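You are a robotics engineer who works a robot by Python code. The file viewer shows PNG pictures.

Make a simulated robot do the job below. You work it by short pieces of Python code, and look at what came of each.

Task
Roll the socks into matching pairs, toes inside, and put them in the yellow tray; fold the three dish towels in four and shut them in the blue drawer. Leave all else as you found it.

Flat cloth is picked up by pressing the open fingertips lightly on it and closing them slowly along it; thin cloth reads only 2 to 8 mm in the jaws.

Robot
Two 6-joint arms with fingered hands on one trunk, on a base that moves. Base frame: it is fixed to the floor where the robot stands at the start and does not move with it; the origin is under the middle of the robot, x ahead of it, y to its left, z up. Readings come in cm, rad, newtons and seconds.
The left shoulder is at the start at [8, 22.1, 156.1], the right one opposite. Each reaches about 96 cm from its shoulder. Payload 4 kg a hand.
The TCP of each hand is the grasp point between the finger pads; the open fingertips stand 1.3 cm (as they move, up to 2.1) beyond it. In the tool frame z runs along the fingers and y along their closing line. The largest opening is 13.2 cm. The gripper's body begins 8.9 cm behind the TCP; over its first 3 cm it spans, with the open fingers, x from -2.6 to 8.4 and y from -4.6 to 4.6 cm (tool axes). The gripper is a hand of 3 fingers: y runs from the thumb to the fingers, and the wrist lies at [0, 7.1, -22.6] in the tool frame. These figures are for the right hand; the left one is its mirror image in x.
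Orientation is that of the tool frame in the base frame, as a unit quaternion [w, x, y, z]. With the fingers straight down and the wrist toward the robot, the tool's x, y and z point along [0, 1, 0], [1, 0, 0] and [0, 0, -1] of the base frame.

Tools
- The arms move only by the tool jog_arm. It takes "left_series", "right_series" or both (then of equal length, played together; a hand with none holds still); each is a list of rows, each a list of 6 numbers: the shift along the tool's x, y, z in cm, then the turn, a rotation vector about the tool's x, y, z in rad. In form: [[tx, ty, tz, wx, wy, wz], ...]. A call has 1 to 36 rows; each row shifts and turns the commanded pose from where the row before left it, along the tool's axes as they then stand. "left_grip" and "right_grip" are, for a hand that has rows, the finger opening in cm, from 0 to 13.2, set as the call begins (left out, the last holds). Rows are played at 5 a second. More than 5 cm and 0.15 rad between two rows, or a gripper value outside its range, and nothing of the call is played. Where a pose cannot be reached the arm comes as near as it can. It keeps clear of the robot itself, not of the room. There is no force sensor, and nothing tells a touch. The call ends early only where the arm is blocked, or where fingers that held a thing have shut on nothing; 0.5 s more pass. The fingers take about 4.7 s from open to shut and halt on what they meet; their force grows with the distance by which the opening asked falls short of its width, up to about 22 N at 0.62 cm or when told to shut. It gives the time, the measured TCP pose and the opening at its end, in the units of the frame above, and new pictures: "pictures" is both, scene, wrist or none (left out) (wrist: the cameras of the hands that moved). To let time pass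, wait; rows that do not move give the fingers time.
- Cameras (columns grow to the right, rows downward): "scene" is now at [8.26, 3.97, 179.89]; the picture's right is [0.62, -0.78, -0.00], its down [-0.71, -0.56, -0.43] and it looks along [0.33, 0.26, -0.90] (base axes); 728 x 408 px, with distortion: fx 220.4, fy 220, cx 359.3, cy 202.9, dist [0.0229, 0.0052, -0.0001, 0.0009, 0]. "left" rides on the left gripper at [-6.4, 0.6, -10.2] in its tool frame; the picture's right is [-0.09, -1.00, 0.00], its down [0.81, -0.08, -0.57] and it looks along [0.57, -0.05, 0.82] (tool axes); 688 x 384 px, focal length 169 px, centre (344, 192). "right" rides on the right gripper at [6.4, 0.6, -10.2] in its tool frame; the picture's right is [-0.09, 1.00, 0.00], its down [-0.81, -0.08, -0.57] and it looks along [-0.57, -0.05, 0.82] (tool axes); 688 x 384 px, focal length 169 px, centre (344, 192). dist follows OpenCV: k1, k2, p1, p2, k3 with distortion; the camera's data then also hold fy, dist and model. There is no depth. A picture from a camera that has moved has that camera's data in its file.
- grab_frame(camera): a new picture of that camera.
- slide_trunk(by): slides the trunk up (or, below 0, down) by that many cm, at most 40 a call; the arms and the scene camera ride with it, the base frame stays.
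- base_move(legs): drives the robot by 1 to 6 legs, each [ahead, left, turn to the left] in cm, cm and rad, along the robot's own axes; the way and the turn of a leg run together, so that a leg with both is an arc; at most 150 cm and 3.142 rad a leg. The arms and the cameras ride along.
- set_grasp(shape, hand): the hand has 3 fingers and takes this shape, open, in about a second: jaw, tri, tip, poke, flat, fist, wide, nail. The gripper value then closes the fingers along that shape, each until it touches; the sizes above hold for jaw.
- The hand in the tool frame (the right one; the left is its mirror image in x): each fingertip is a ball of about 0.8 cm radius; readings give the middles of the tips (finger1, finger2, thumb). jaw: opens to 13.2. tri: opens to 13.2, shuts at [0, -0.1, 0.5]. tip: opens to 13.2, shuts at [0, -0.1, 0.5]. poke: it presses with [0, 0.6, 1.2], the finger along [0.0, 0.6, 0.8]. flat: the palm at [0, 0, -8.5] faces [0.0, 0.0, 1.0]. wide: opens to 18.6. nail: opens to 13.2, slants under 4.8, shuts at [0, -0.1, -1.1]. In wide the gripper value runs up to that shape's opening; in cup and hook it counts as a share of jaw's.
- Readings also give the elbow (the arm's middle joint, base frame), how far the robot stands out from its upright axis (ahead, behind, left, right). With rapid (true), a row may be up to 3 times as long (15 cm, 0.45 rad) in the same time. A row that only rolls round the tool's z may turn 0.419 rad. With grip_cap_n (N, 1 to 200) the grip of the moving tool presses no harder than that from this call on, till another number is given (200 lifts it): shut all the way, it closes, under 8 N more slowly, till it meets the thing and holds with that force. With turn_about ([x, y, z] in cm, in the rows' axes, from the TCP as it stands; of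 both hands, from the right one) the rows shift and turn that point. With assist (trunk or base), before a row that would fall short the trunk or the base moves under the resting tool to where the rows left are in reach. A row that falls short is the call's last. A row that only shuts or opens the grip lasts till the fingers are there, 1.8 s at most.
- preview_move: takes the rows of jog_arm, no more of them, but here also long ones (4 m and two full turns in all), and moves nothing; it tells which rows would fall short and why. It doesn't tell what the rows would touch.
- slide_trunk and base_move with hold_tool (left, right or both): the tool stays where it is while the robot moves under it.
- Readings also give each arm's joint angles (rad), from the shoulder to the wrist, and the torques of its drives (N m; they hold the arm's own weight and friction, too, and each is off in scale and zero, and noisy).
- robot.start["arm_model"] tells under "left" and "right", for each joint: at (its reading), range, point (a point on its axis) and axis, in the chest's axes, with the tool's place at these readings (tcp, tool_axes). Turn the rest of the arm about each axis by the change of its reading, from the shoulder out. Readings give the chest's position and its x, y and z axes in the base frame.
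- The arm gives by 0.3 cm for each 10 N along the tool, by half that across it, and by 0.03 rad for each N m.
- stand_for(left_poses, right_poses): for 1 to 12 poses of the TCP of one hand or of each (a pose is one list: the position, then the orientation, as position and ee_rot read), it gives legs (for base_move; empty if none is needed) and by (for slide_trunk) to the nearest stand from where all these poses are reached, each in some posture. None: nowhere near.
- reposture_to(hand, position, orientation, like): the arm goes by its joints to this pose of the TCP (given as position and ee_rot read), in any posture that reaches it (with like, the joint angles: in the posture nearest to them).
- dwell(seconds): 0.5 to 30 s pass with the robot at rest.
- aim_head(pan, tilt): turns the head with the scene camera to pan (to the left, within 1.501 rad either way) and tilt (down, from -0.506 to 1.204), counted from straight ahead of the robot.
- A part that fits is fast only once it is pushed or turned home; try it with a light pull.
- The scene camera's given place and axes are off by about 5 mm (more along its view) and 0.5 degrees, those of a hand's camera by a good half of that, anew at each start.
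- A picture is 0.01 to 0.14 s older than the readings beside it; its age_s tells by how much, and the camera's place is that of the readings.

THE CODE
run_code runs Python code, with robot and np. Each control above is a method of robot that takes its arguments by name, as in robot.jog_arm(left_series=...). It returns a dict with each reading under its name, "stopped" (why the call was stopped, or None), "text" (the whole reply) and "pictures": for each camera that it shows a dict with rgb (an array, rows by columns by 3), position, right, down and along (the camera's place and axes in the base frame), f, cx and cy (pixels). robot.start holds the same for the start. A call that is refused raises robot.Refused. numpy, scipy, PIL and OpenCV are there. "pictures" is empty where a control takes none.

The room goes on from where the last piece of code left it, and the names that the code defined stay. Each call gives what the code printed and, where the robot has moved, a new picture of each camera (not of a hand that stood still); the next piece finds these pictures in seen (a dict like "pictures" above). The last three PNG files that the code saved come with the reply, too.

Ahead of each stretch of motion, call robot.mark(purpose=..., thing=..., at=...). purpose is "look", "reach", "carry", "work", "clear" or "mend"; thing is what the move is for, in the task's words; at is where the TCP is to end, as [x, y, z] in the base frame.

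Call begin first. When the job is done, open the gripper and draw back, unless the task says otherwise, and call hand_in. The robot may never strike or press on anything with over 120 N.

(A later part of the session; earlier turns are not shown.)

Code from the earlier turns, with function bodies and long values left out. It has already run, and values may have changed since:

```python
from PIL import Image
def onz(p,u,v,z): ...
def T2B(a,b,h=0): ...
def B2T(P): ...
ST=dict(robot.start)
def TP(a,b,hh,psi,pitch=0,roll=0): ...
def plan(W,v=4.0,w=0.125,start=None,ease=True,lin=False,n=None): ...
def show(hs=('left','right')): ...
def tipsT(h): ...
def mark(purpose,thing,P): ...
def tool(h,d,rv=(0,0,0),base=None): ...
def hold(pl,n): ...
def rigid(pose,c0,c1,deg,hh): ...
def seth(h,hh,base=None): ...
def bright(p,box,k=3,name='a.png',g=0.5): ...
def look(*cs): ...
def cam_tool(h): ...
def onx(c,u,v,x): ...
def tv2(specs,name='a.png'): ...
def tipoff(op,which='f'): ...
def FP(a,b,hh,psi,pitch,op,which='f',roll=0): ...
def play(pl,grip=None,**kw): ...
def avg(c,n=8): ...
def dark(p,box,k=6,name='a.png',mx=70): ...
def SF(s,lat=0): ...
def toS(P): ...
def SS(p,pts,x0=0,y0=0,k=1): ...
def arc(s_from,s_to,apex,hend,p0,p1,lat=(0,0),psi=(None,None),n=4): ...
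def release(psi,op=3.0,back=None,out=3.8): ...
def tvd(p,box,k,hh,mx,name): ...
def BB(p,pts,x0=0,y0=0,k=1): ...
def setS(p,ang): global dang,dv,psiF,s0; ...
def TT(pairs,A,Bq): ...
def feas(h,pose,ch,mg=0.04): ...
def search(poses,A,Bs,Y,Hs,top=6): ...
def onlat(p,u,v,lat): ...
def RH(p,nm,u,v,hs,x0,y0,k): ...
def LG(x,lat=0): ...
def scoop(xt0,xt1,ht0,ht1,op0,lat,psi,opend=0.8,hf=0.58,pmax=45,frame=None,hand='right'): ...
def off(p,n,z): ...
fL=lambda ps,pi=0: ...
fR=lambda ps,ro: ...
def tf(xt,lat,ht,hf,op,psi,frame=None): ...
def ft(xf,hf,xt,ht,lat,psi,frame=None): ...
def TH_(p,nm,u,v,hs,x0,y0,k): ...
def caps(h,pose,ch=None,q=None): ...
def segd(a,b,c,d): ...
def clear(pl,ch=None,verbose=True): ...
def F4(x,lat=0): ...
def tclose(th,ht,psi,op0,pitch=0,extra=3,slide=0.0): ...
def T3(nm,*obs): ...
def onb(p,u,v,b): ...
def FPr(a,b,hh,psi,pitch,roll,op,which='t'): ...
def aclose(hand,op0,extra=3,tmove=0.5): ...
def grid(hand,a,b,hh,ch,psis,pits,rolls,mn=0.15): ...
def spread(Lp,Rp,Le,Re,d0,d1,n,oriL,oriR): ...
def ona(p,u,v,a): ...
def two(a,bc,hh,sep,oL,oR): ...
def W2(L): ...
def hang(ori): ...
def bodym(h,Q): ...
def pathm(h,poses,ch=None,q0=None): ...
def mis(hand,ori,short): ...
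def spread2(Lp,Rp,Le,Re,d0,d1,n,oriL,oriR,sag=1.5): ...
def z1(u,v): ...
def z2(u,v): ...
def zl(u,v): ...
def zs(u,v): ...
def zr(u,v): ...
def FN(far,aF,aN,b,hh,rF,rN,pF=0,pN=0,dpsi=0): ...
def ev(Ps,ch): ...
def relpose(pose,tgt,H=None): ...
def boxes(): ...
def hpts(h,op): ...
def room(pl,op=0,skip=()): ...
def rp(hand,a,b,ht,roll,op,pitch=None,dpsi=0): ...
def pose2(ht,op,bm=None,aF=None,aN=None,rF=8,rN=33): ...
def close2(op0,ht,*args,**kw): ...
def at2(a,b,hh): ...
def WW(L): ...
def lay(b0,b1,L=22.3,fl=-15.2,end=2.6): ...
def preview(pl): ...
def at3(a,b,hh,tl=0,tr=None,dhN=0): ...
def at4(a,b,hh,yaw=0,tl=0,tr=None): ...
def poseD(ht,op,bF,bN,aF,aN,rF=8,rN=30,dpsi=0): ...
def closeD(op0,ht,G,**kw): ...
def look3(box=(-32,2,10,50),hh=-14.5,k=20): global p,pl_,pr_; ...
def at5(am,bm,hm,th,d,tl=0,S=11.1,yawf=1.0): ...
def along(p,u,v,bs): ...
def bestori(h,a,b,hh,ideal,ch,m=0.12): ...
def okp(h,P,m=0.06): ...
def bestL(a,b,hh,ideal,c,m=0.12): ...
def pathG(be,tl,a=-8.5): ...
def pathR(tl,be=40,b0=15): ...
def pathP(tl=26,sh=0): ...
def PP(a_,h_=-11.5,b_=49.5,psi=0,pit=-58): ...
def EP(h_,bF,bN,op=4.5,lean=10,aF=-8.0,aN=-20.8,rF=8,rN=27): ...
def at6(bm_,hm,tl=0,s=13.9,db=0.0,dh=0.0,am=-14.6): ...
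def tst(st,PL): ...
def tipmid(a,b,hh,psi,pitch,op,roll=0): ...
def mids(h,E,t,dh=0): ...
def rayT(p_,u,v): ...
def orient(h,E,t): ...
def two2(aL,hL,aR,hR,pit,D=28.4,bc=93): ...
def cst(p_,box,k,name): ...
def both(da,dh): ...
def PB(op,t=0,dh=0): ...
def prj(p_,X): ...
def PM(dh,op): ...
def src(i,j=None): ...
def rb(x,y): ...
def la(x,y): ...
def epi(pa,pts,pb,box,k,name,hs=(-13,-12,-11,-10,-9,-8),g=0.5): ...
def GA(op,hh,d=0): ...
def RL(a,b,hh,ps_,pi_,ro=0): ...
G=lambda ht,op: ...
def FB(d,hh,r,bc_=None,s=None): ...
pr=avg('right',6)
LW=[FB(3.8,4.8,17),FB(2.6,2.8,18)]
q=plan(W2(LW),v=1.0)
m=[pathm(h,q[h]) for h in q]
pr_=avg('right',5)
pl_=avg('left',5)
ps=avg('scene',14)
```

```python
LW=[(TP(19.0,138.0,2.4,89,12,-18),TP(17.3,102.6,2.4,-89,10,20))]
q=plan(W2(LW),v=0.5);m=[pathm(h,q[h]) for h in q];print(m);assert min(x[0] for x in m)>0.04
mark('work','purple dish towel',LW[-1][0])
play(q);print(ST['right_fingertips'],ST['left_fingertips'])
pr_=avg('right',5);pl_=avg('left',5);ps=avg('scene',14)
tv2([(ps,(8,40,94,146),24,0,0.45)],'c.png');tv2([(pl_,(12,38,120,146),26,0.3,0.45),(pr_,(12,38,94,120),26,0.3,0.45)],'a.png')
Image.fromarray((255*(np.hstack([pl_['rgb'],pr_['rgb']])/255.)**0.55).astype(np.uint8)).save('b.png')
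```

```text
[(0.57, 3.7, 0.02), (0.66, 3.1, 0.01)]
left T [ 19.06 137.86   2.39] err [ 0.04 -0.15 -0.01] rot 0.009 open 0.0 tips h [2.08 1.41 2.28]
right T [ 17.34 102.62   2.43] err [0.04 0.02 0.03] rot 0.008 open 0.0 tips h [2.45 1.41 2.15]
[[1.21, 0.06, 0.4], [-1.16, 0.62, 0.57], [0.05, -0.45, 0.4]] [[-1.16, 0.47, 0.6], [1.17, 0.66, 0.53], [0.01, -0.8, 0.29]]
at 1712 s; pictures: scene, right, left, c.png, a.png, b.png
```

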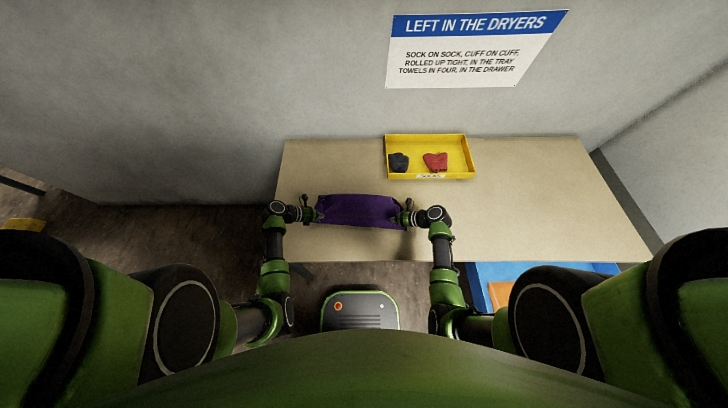

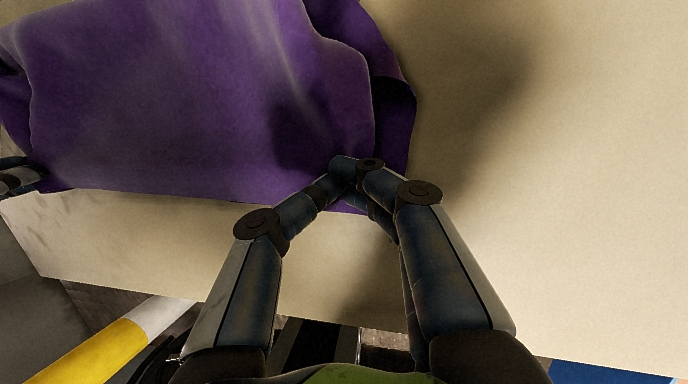

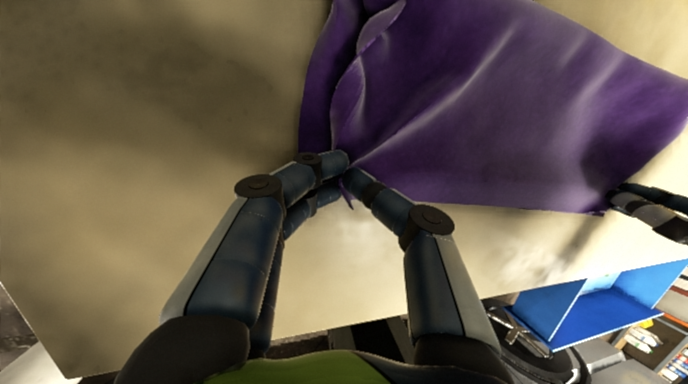

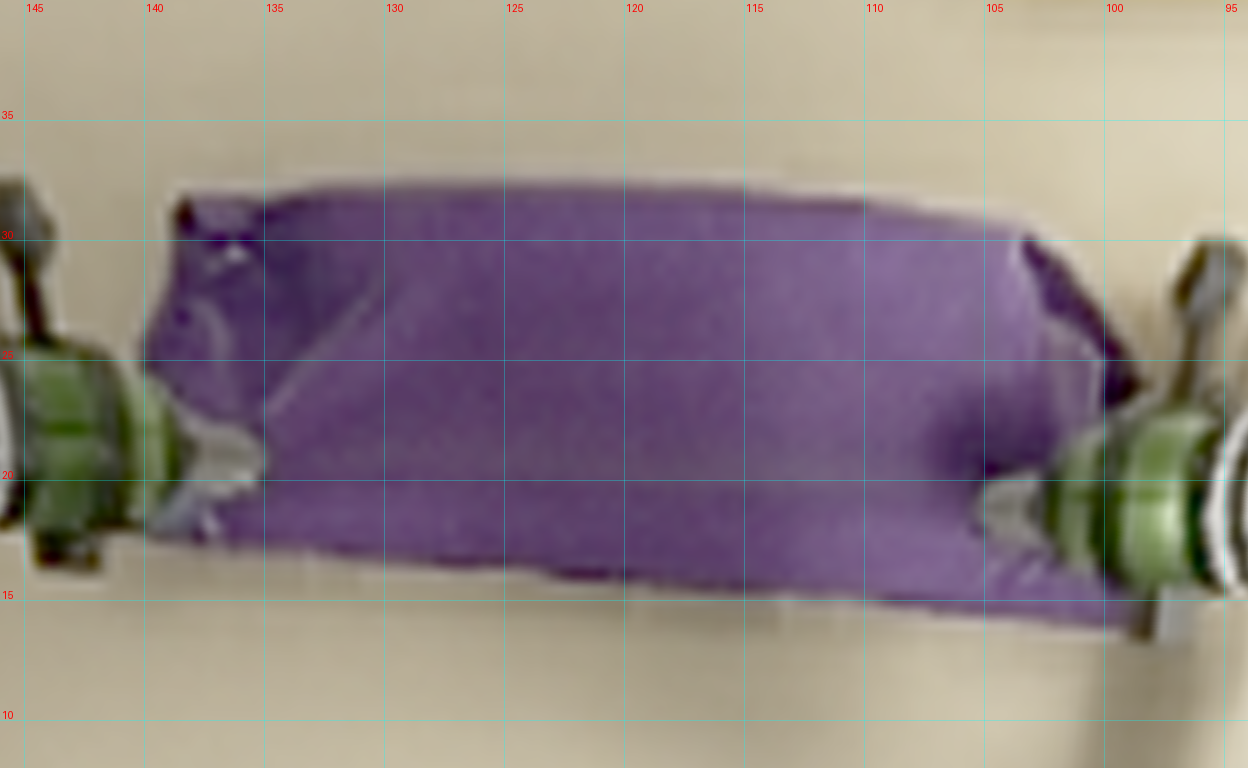

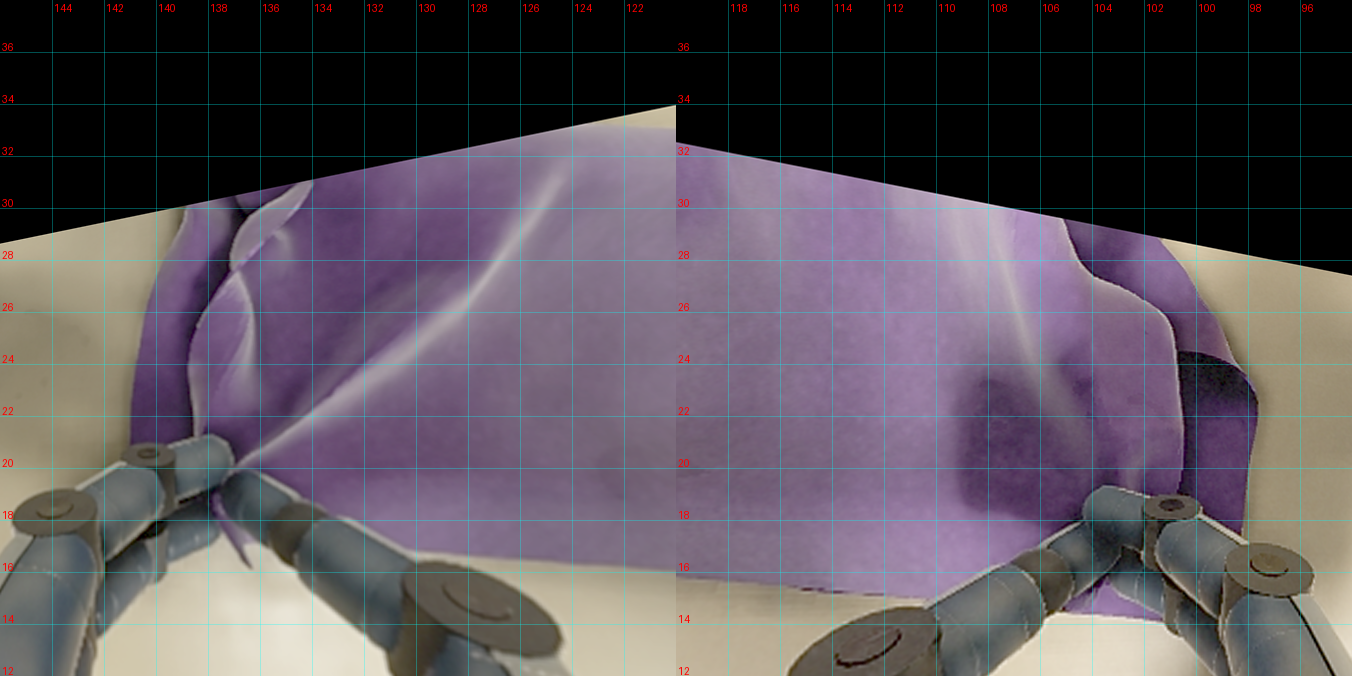

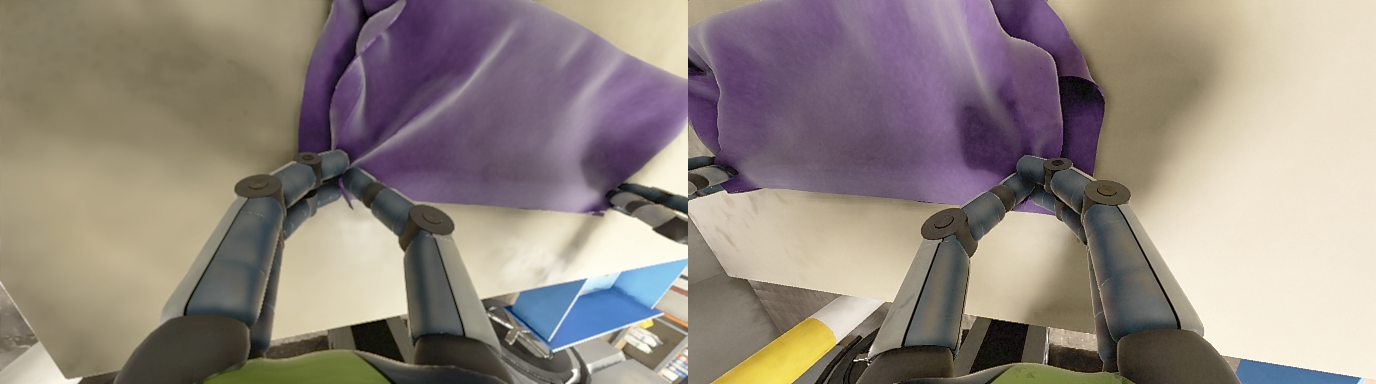

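```python
Wl=[TP(19.0,139.0,2.4,89,12,-18),TP(18.9,140.6,3.2,89,12,-18),TP(19,141.5,6,89,10,-16),TP(20,140.5,11,88,6,-12)]
Wr=[TP(17.2,101.6,2.4,-89,10,20),TP(17.0,99.9,3.2,-89,10,20),TP(17,99,6,-88,9,17),TP(18.5,100,11,-87,6,12)]
q=plan({'left':Wl,'right':Wr},v=[0.4,0.6,1.2,2.2]);m=[pathm(h,q[h]) for h in q];print(m);assert min(x[0] for x in m)>0.04
mark('clear','purple dish towel',Wl[-1])
play(q,grip={'left':3.5,'right':3.5})
pr_=avg('right',6);pl_=avg('left',6);ps=avg('scene',14)
tv2([(ps,(8,40,94,146),24,0,0.45)],'c.png');tv2([(pl_,(12,38,120,146),26,0.3,0.45),(pr_,(12,38,94,120),26,0.3,0.45)],'a.png')
Image.fromarray((255*(np.hstack([pl_['rgb'],pr_['rgb']])/255.)**0.55).astype(np.uint8)).save('b.png')
```

```text
[(0.32, 3.8, 0.08), (0.34, 3.1, 0.09)]
left T [ 20.07 140.37  11.02] err [ 0.06 -0.14  0.02] rot 0.002 open 3.54 tips h [10.51 10.02 10.91]
right T [18.48 99.93 11.05] err [-0.03 -0.07  0.05] rot 0.006 open 3.46 tips h [10.56  9.97 11.  ]
at 1715 s; pictures: scene, right, left, c.png, a.png, b.png
```

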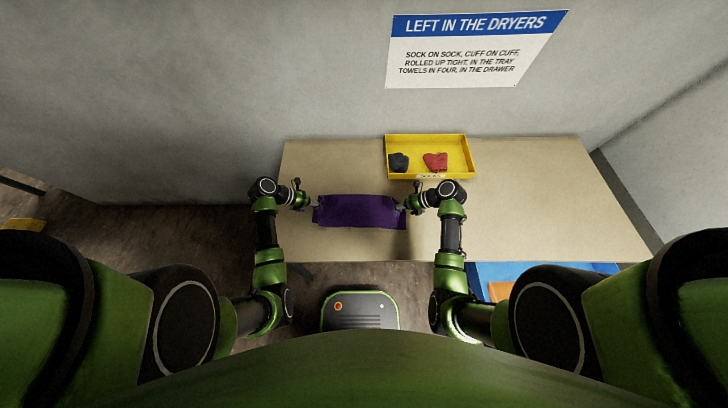

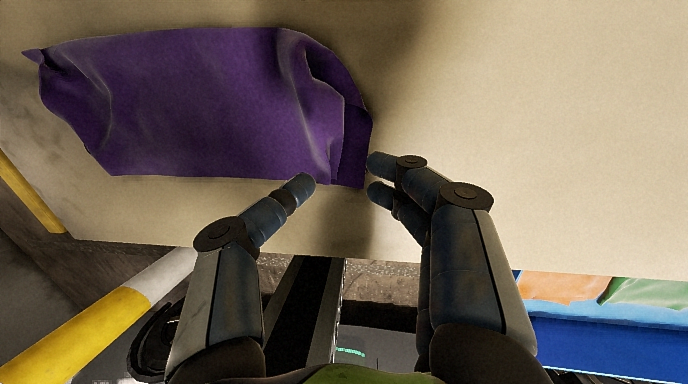

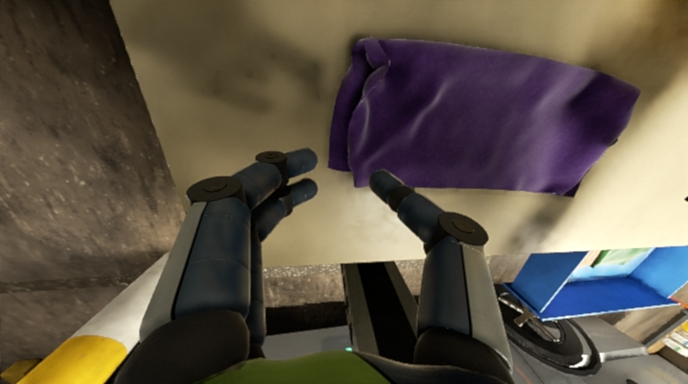

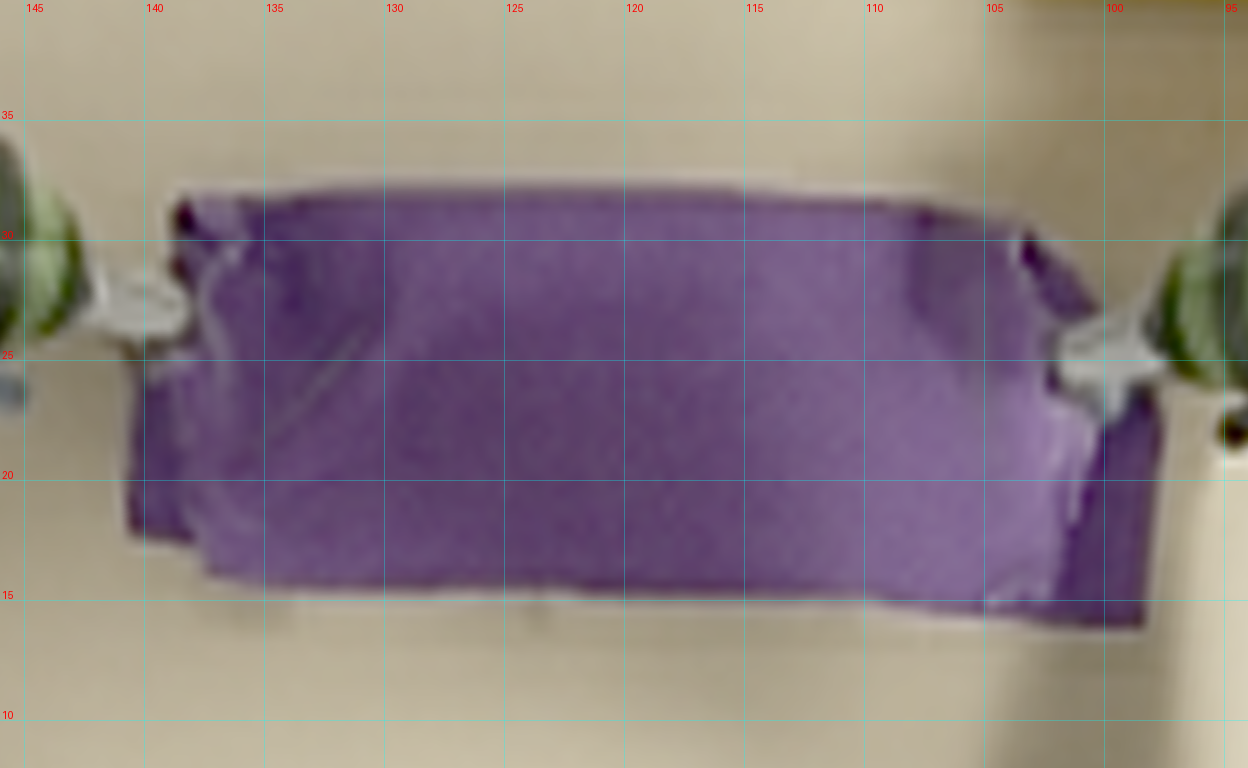

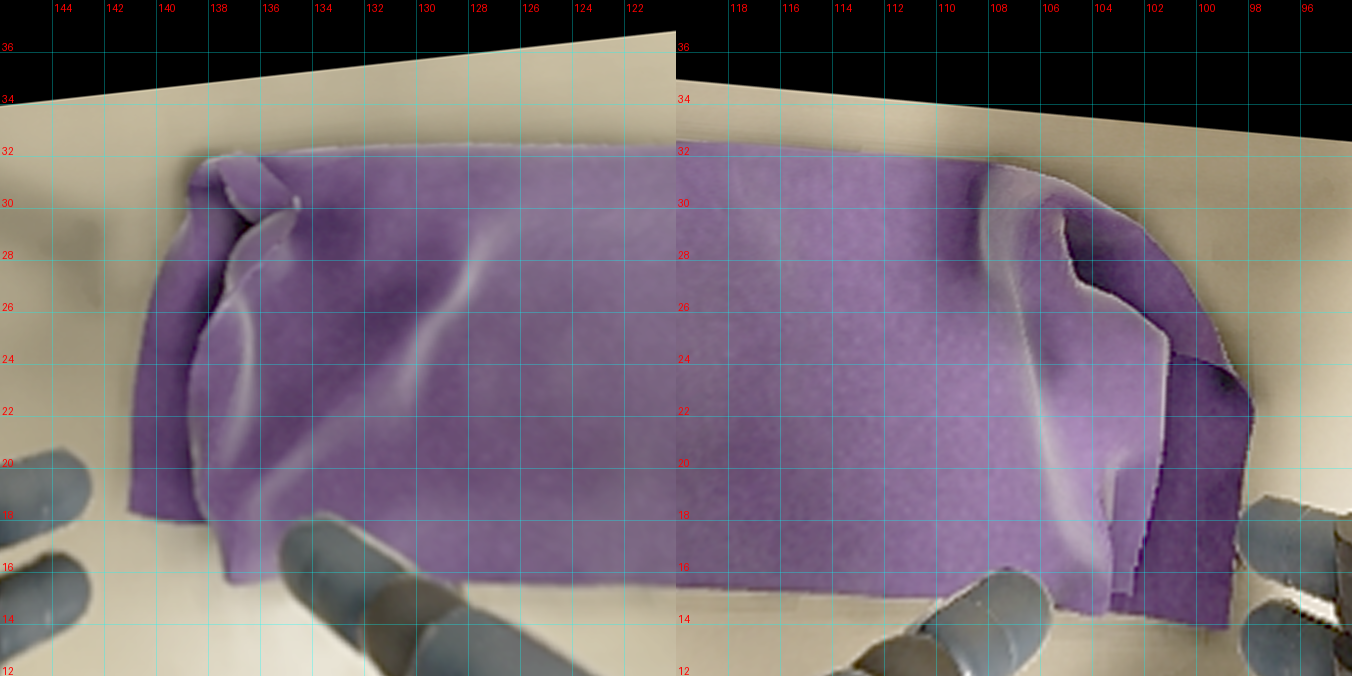

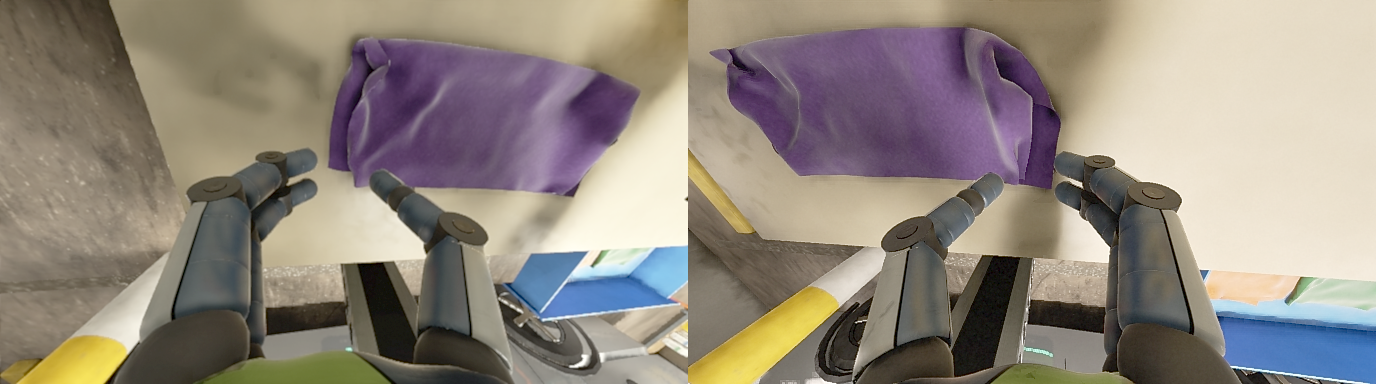

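```python
pr_=avg('right',16);pl_=avg('left',16)
bright(pl_,(315,25,445,200),6,'a.png',0.45)
bright(pr_,(255,15,390,200),6,'b.png',0.45)
im=Image.new('RGB',(1500,1100))
bright(pr_,(10,25,140,190),6,'_1.png',0.45);bright(pl_,(520,55,650,205),6,'_2.png',0.45)
im.paste(Image.open('_1.png'),(0,0));im.paste(Image.open('_2.png'),(780,0));im.save('c.png')
import os;os.remove('_1.png');os.remove('_2.png')
```

```text
at 1715 s; pictures: a.png, b.png, c.png
```

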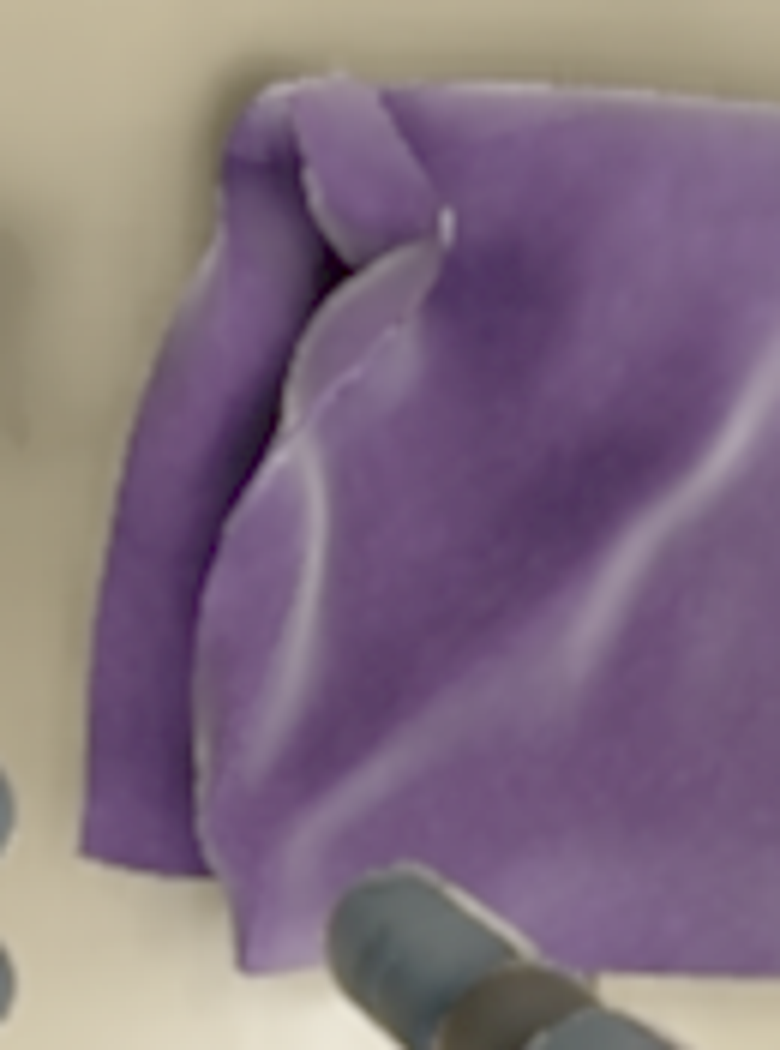

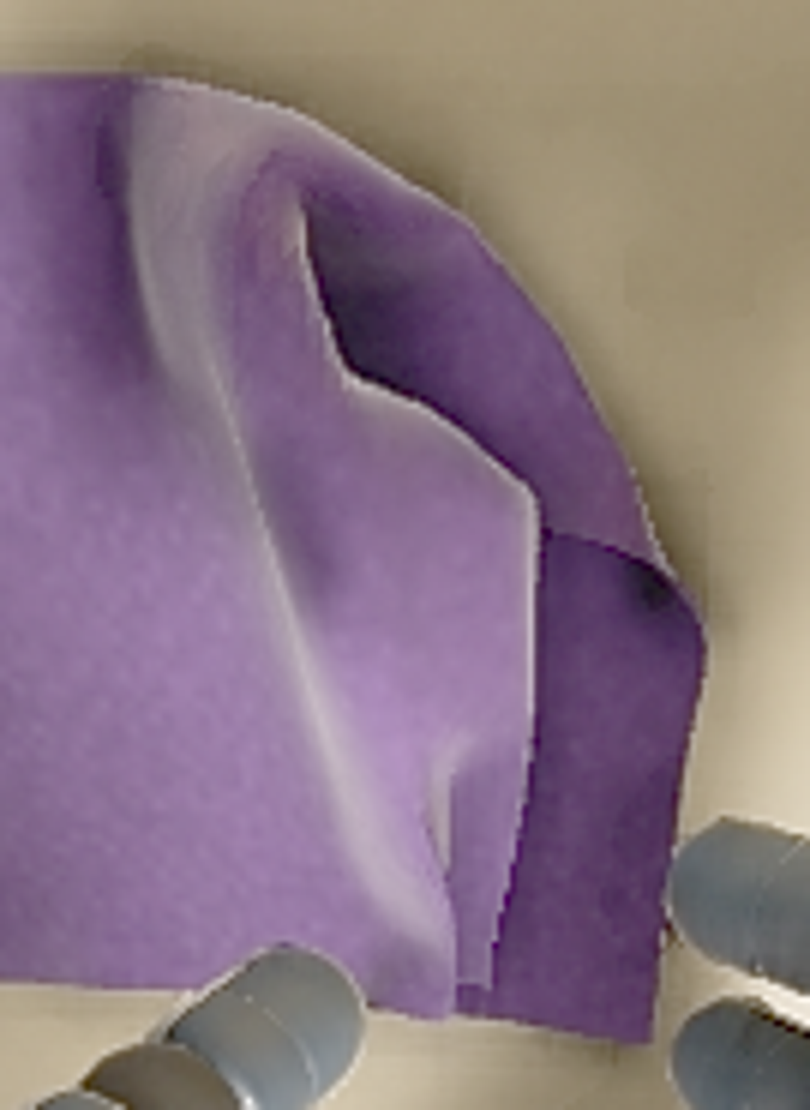

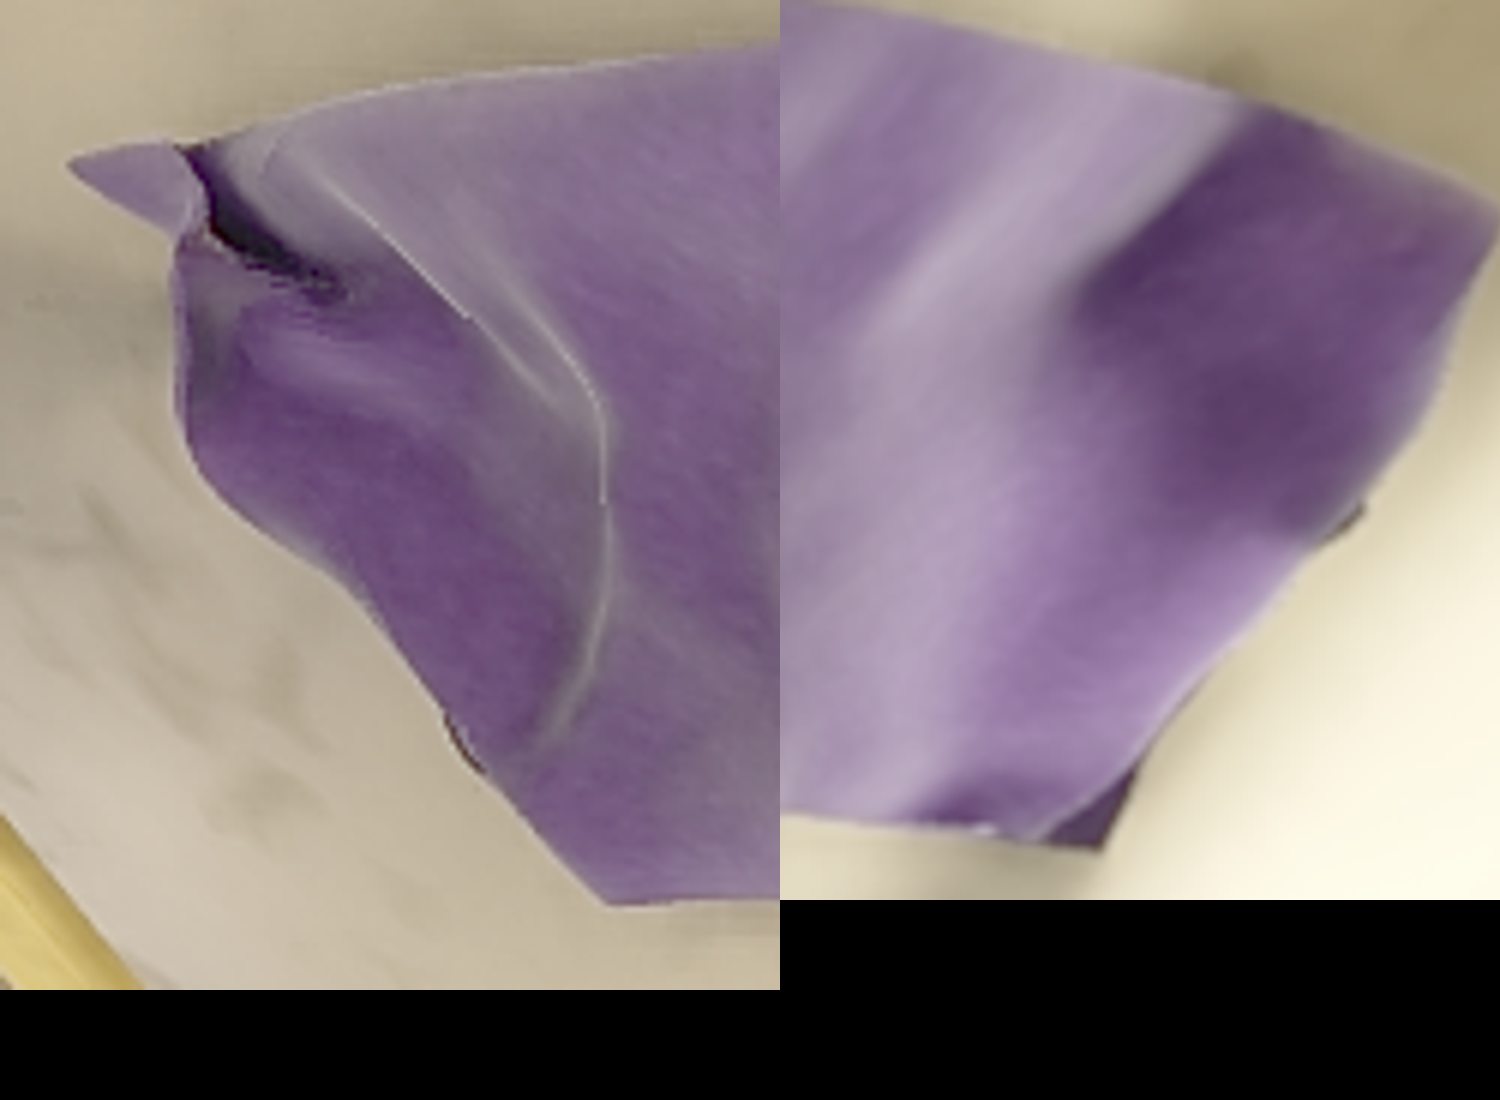

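```python
zt=lambda hh: T2B(0,0,hh)[2]
for nm,p,u,v,hh in [('flap corner',pr_,336.7,180,0.3),('fold corner',pr_,330.5,185,0.8),('lower corner',pr_,363.7,188.8,-0.2),('side edge',pr_,343.3,140,0.5),('pleat apex',pr_,331,142,0.8),('L top corner',pl_,355,186.8,0),('L lower corner',pl_,328.3,167.5,-0.2),('L side',pl_,347.8,150,0.5)]:
    print(nm,B2T(onz(p,u,v,zt(hh))).round(2))
T3('L top corner',(pl_,355,186.8),(pr_,10+610/6,25+905/6))
T3('L crease peak',(pl_,315+340/6,25+72/6),(pr_,10+68/6,25+163/6))
T3('R lower corner',(pr_,363.7,188.8),(pl_,520+(1103-780)/6,55+850/6))
for pit in (10,14):
  for ro in (0,3):
    L=[{'left':FP(19.0,136.2,hh,89,pit,3.5,'f',-ro),'right':FP(17.4,102.5,hh,-89,pit,3.5,'f',ro)} for hh in (3,0.55)]
    L+=[{'left':FP(19.8,139.8,0.55,89,pit,3.5,'f',-ro),'right':FP(16.4,98.8,0.55,-89,pit,3.5,'f',ro)}]
    q=plan(WW(L),v=[2,0.8,0.6]);print(pit,ro,[pathm(h,q[h]) for h in q])
```

```text
flap corner [ 14.99 102.41   0.3 ]
fold corner [ 14.43 103.22   0.8 ]
lower corner [13.53 98.67 -0.2 ]
side edge [ 20.34 101.26   0.5 ]
pleat apex [ 20.16 102.77   0.8 ]
L top corner [ 15.42 137.11   0.  ]
L lower corner [ 18.13 140.96  -0.2 ]
L side [ 20.65 138.56   0.5 ]
L top corner [ 16.  137.5   1.8] [0.12 0.12]
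L crease peak [ 31.  137.4   3. ] [0.1 0.1]
R lower corner [14.  98.7  0.8] [0.05 0.05]
10 0 [(0.34, 5.9, 0.07), (0.36, 4.4, 0.07)]
10 3 [(0.34, 5.7, 0.06), (0.36, 4.3, 0.06)]
14 0 [(0.34, 5.9, 0.08), (0.35, 4.5, 0.07)]
14 3 [(0.34, 5.8, 0.07), (0.36, 4.4, 0.06)]
at 1715 s; pictures: none, as the robot has not moved
```

```python
SM=lambda aL,bL,aR,bR,hh,hr=None: {'left':FP(aL,bL,hh,89,12,3.5,'f',-1),'right':FP(aR,bR,hh if hr is None else hr,-86,12,3.5,'f',1)}
L=[SM(19.2,137.5,17.4,102.0,6),SM(19.0,136.4,17.4,102.3,2.4)]
q=plan(WW(L),v=[2.2,1.4]);m=[pathm(h,q[h]) for h in q];print(m);assert min(x[0] for x in m)>0.04
mark('reach','purple dish towel',SM(19.0,136.4,17.4,102.3,0.55)['left'])
play(q);print(tipsT('left').round(2),tipsT('right').round(2))
pr_=avg('right',8);pl_=avg('left',8)
tv2([(pl_,(11,33,128,146),34,0.5,0.45),(pr_,(11,33,94,112),34,0.5,0.45)],'a.png')
bright(pr_,(250,40,470,260),4,'b.png',0.45);bright(pl_,(220,40,440,260),4,'c.png',0.45)
```

```text
[(0.33, 6.1, 0.08), (0.33, 4.6, 0.08)]
left T [ 19.02 133.98   3.45] err [ 0.06 -0.07  0.02] rot 0.003 open 3.54 tips h [2.44 2.43 3.61]
right T [ 17.24 104.6    3.42] err [ 0.01 -0.07 -0.01] rot 0.003 open 3.46 tips h [2.44 2.32 3.65]
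[[ 20.28 136.44   2.44]
 [ 17.81 136.34   2.43]
 [ 19.   131.24   3.61]] [[ 18.61 102.37   2.44]
 [ 16.22 102.15   2.32]
 [ 17.04 107.32   3.65]]
at 1717 s; pictures: scene, right, left, a.png, b.png, c.png
```

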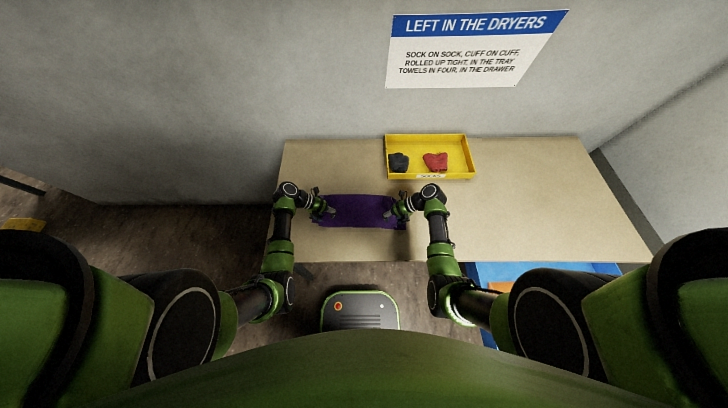

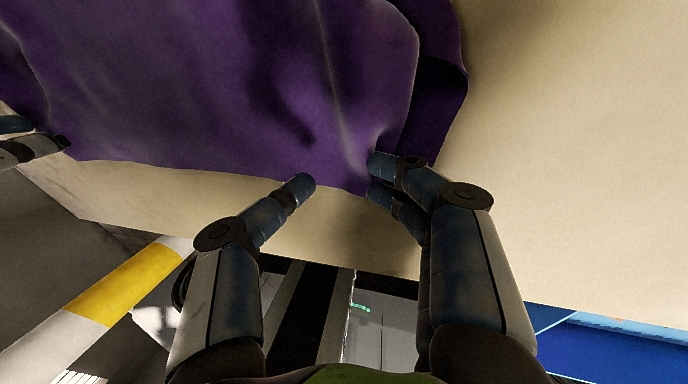

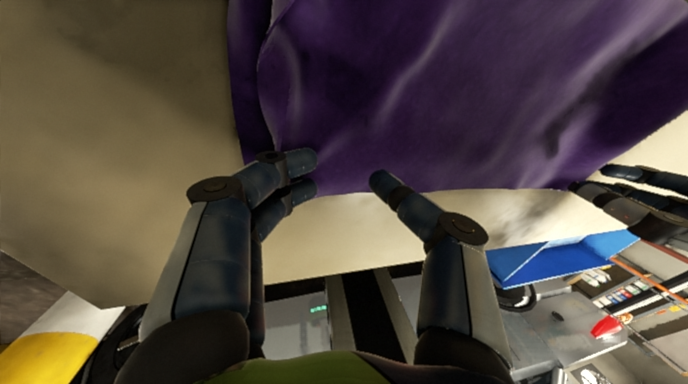

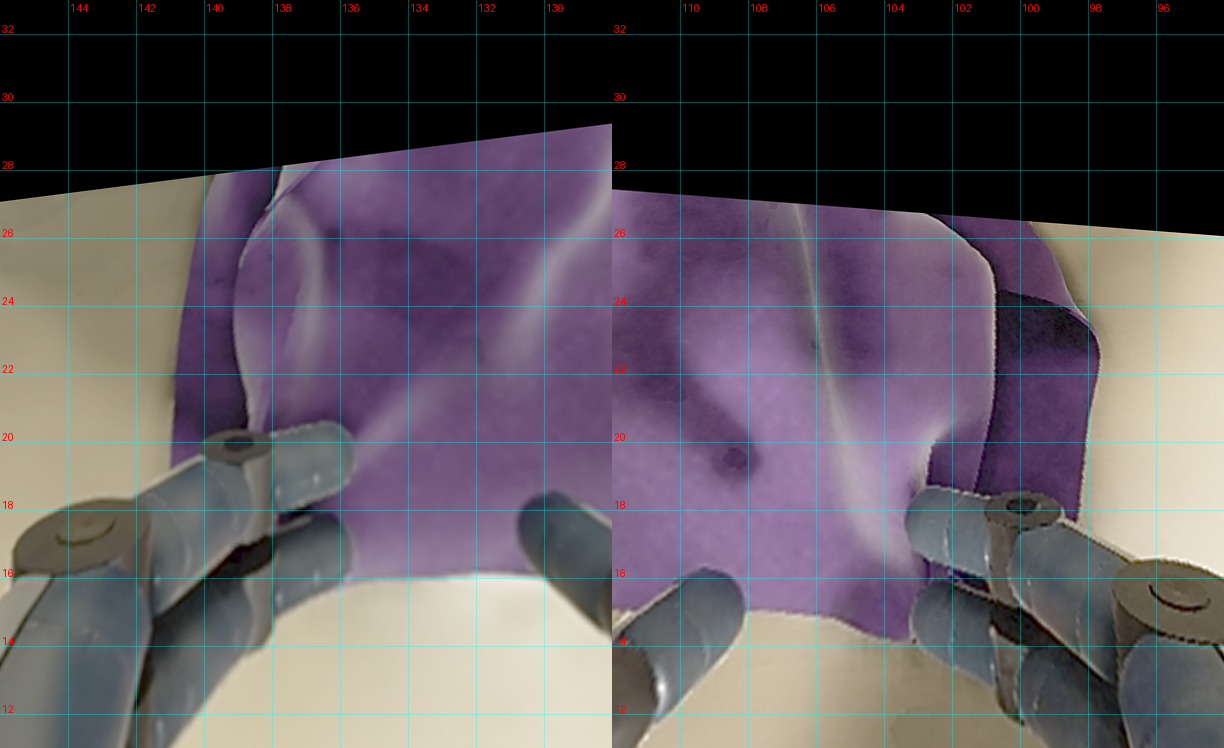

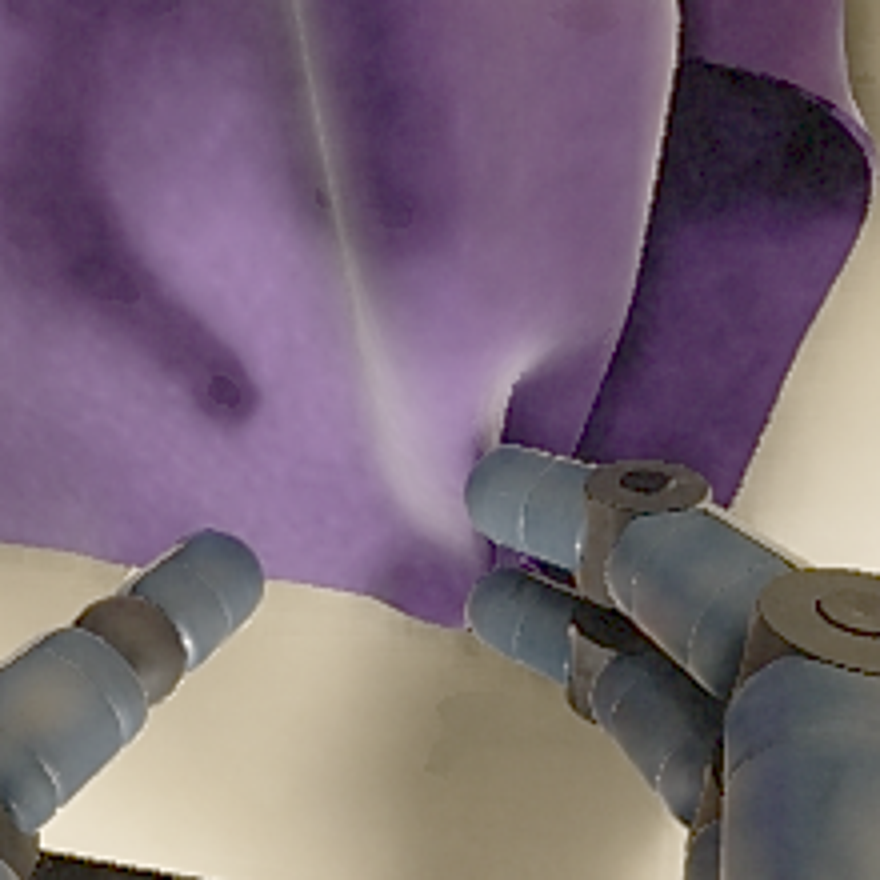

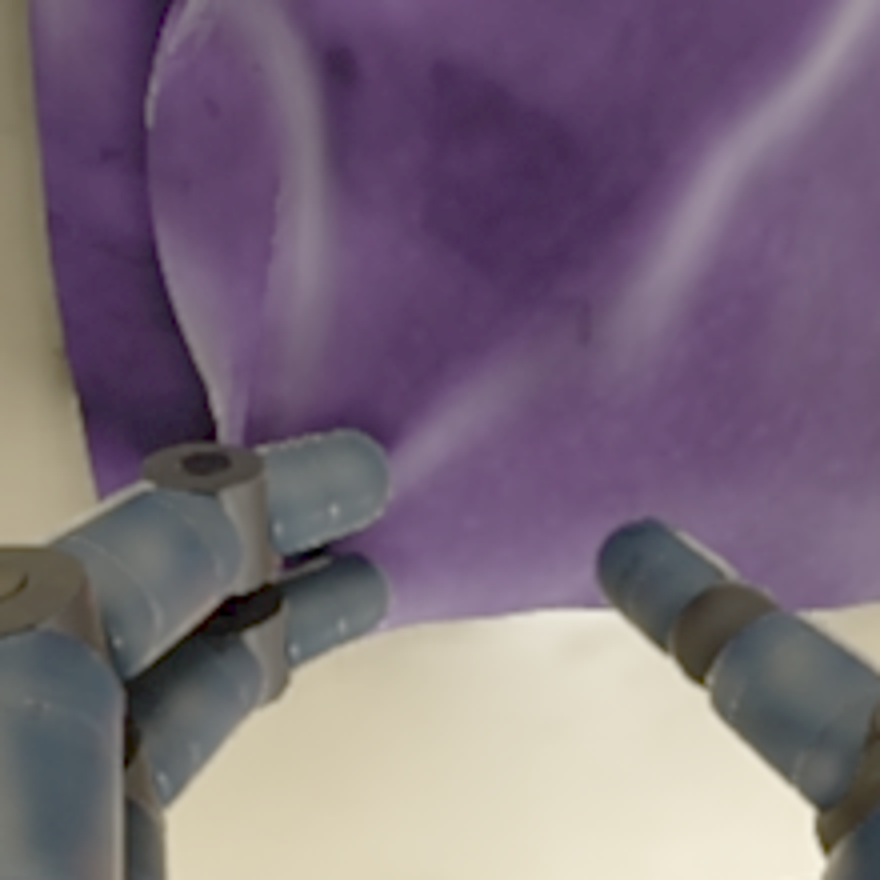

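```python
SM=lambda aL,bL,aR,bR,hh,hr=None: {'left':FP(aL,bL,hh,89,12,3.5,'f',-1),'right':FP(aR,bR,hh if hr is None else hr,-95,12,3.5,'f',-1)}
A=SM(19.0,136.4,17.6,102.35,0.5,0.5)
q=plan(WW([A]),v=0.6,w=0.06)
B=SM(19.7,139.2,16.8,99.2,0.5,0.5)
q2=plan(WW([B]),v=0.45,start={h:q[h][-1] for h in q})
full={h:q[h]+[q[h][-1]]+q2[h] for h in q};m=[pathm(h,full[h]) for h in full];print(m);assert min(x[0] for x in m)>0.04
mark('work','purple dish towel',B['left'])
play(full);print(tipsT('left').round(2),tipsT('right').round(2));show()
pr_=avg('right',8);pl_=avg('left',8);ps=avg('scene',10)
tv2([(pl_,(11,33,128,146),34,0.5,0.45),(pr_,(11,33,94,112),34,0.5,0.45)],'a.png')
Image.fromarray((255*(np.hstack([pl_['rgb'],pr_['rgb']])/255.)**0.55).astype(np.uint8)).save('b.png')
tv2([(ps,(8,40,94,146),24,0,0.45)],'c.png')
```

```text
[(0.43, 9.2, 0.02), (0.41, 7.8, 0.03)]
left T [ 19.68 136.68   1.64] err [ 0.01 -0.15  0.11] rot 0.004 open 3.43 tips h [0.6  0.63 1.79]
right T [ 16.96 101.49   1.57] err [-0.06 -0.06  0.04] rot 0.004 open 3.59 tips h [0.47 0.57 1.79]
[[ 20.95 139.11   0.6 ]
 [ 18.47 139.05   0.63]
 [ 19.66 133.95   1.79]] [[ 17.98  98.85   0.47]
 [ 15.53  99.27   0.57]
 [ 17.17 104.21   1.79]]
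left T [ 19.68 136.68   1.64] err [ 0.01 -0.15  0.11] rot 0.004 open 3.43 tips h [0.6  0.63 1.79]
right T [ 16.96 101.49   1.57] err [-0.06 -0.06  0.04] rot 0.004 open 3.59 tips h [0.47 0.57 1.79]
at 1720 s; pictures: scene, right, left, a.png, b.png, c.png
```

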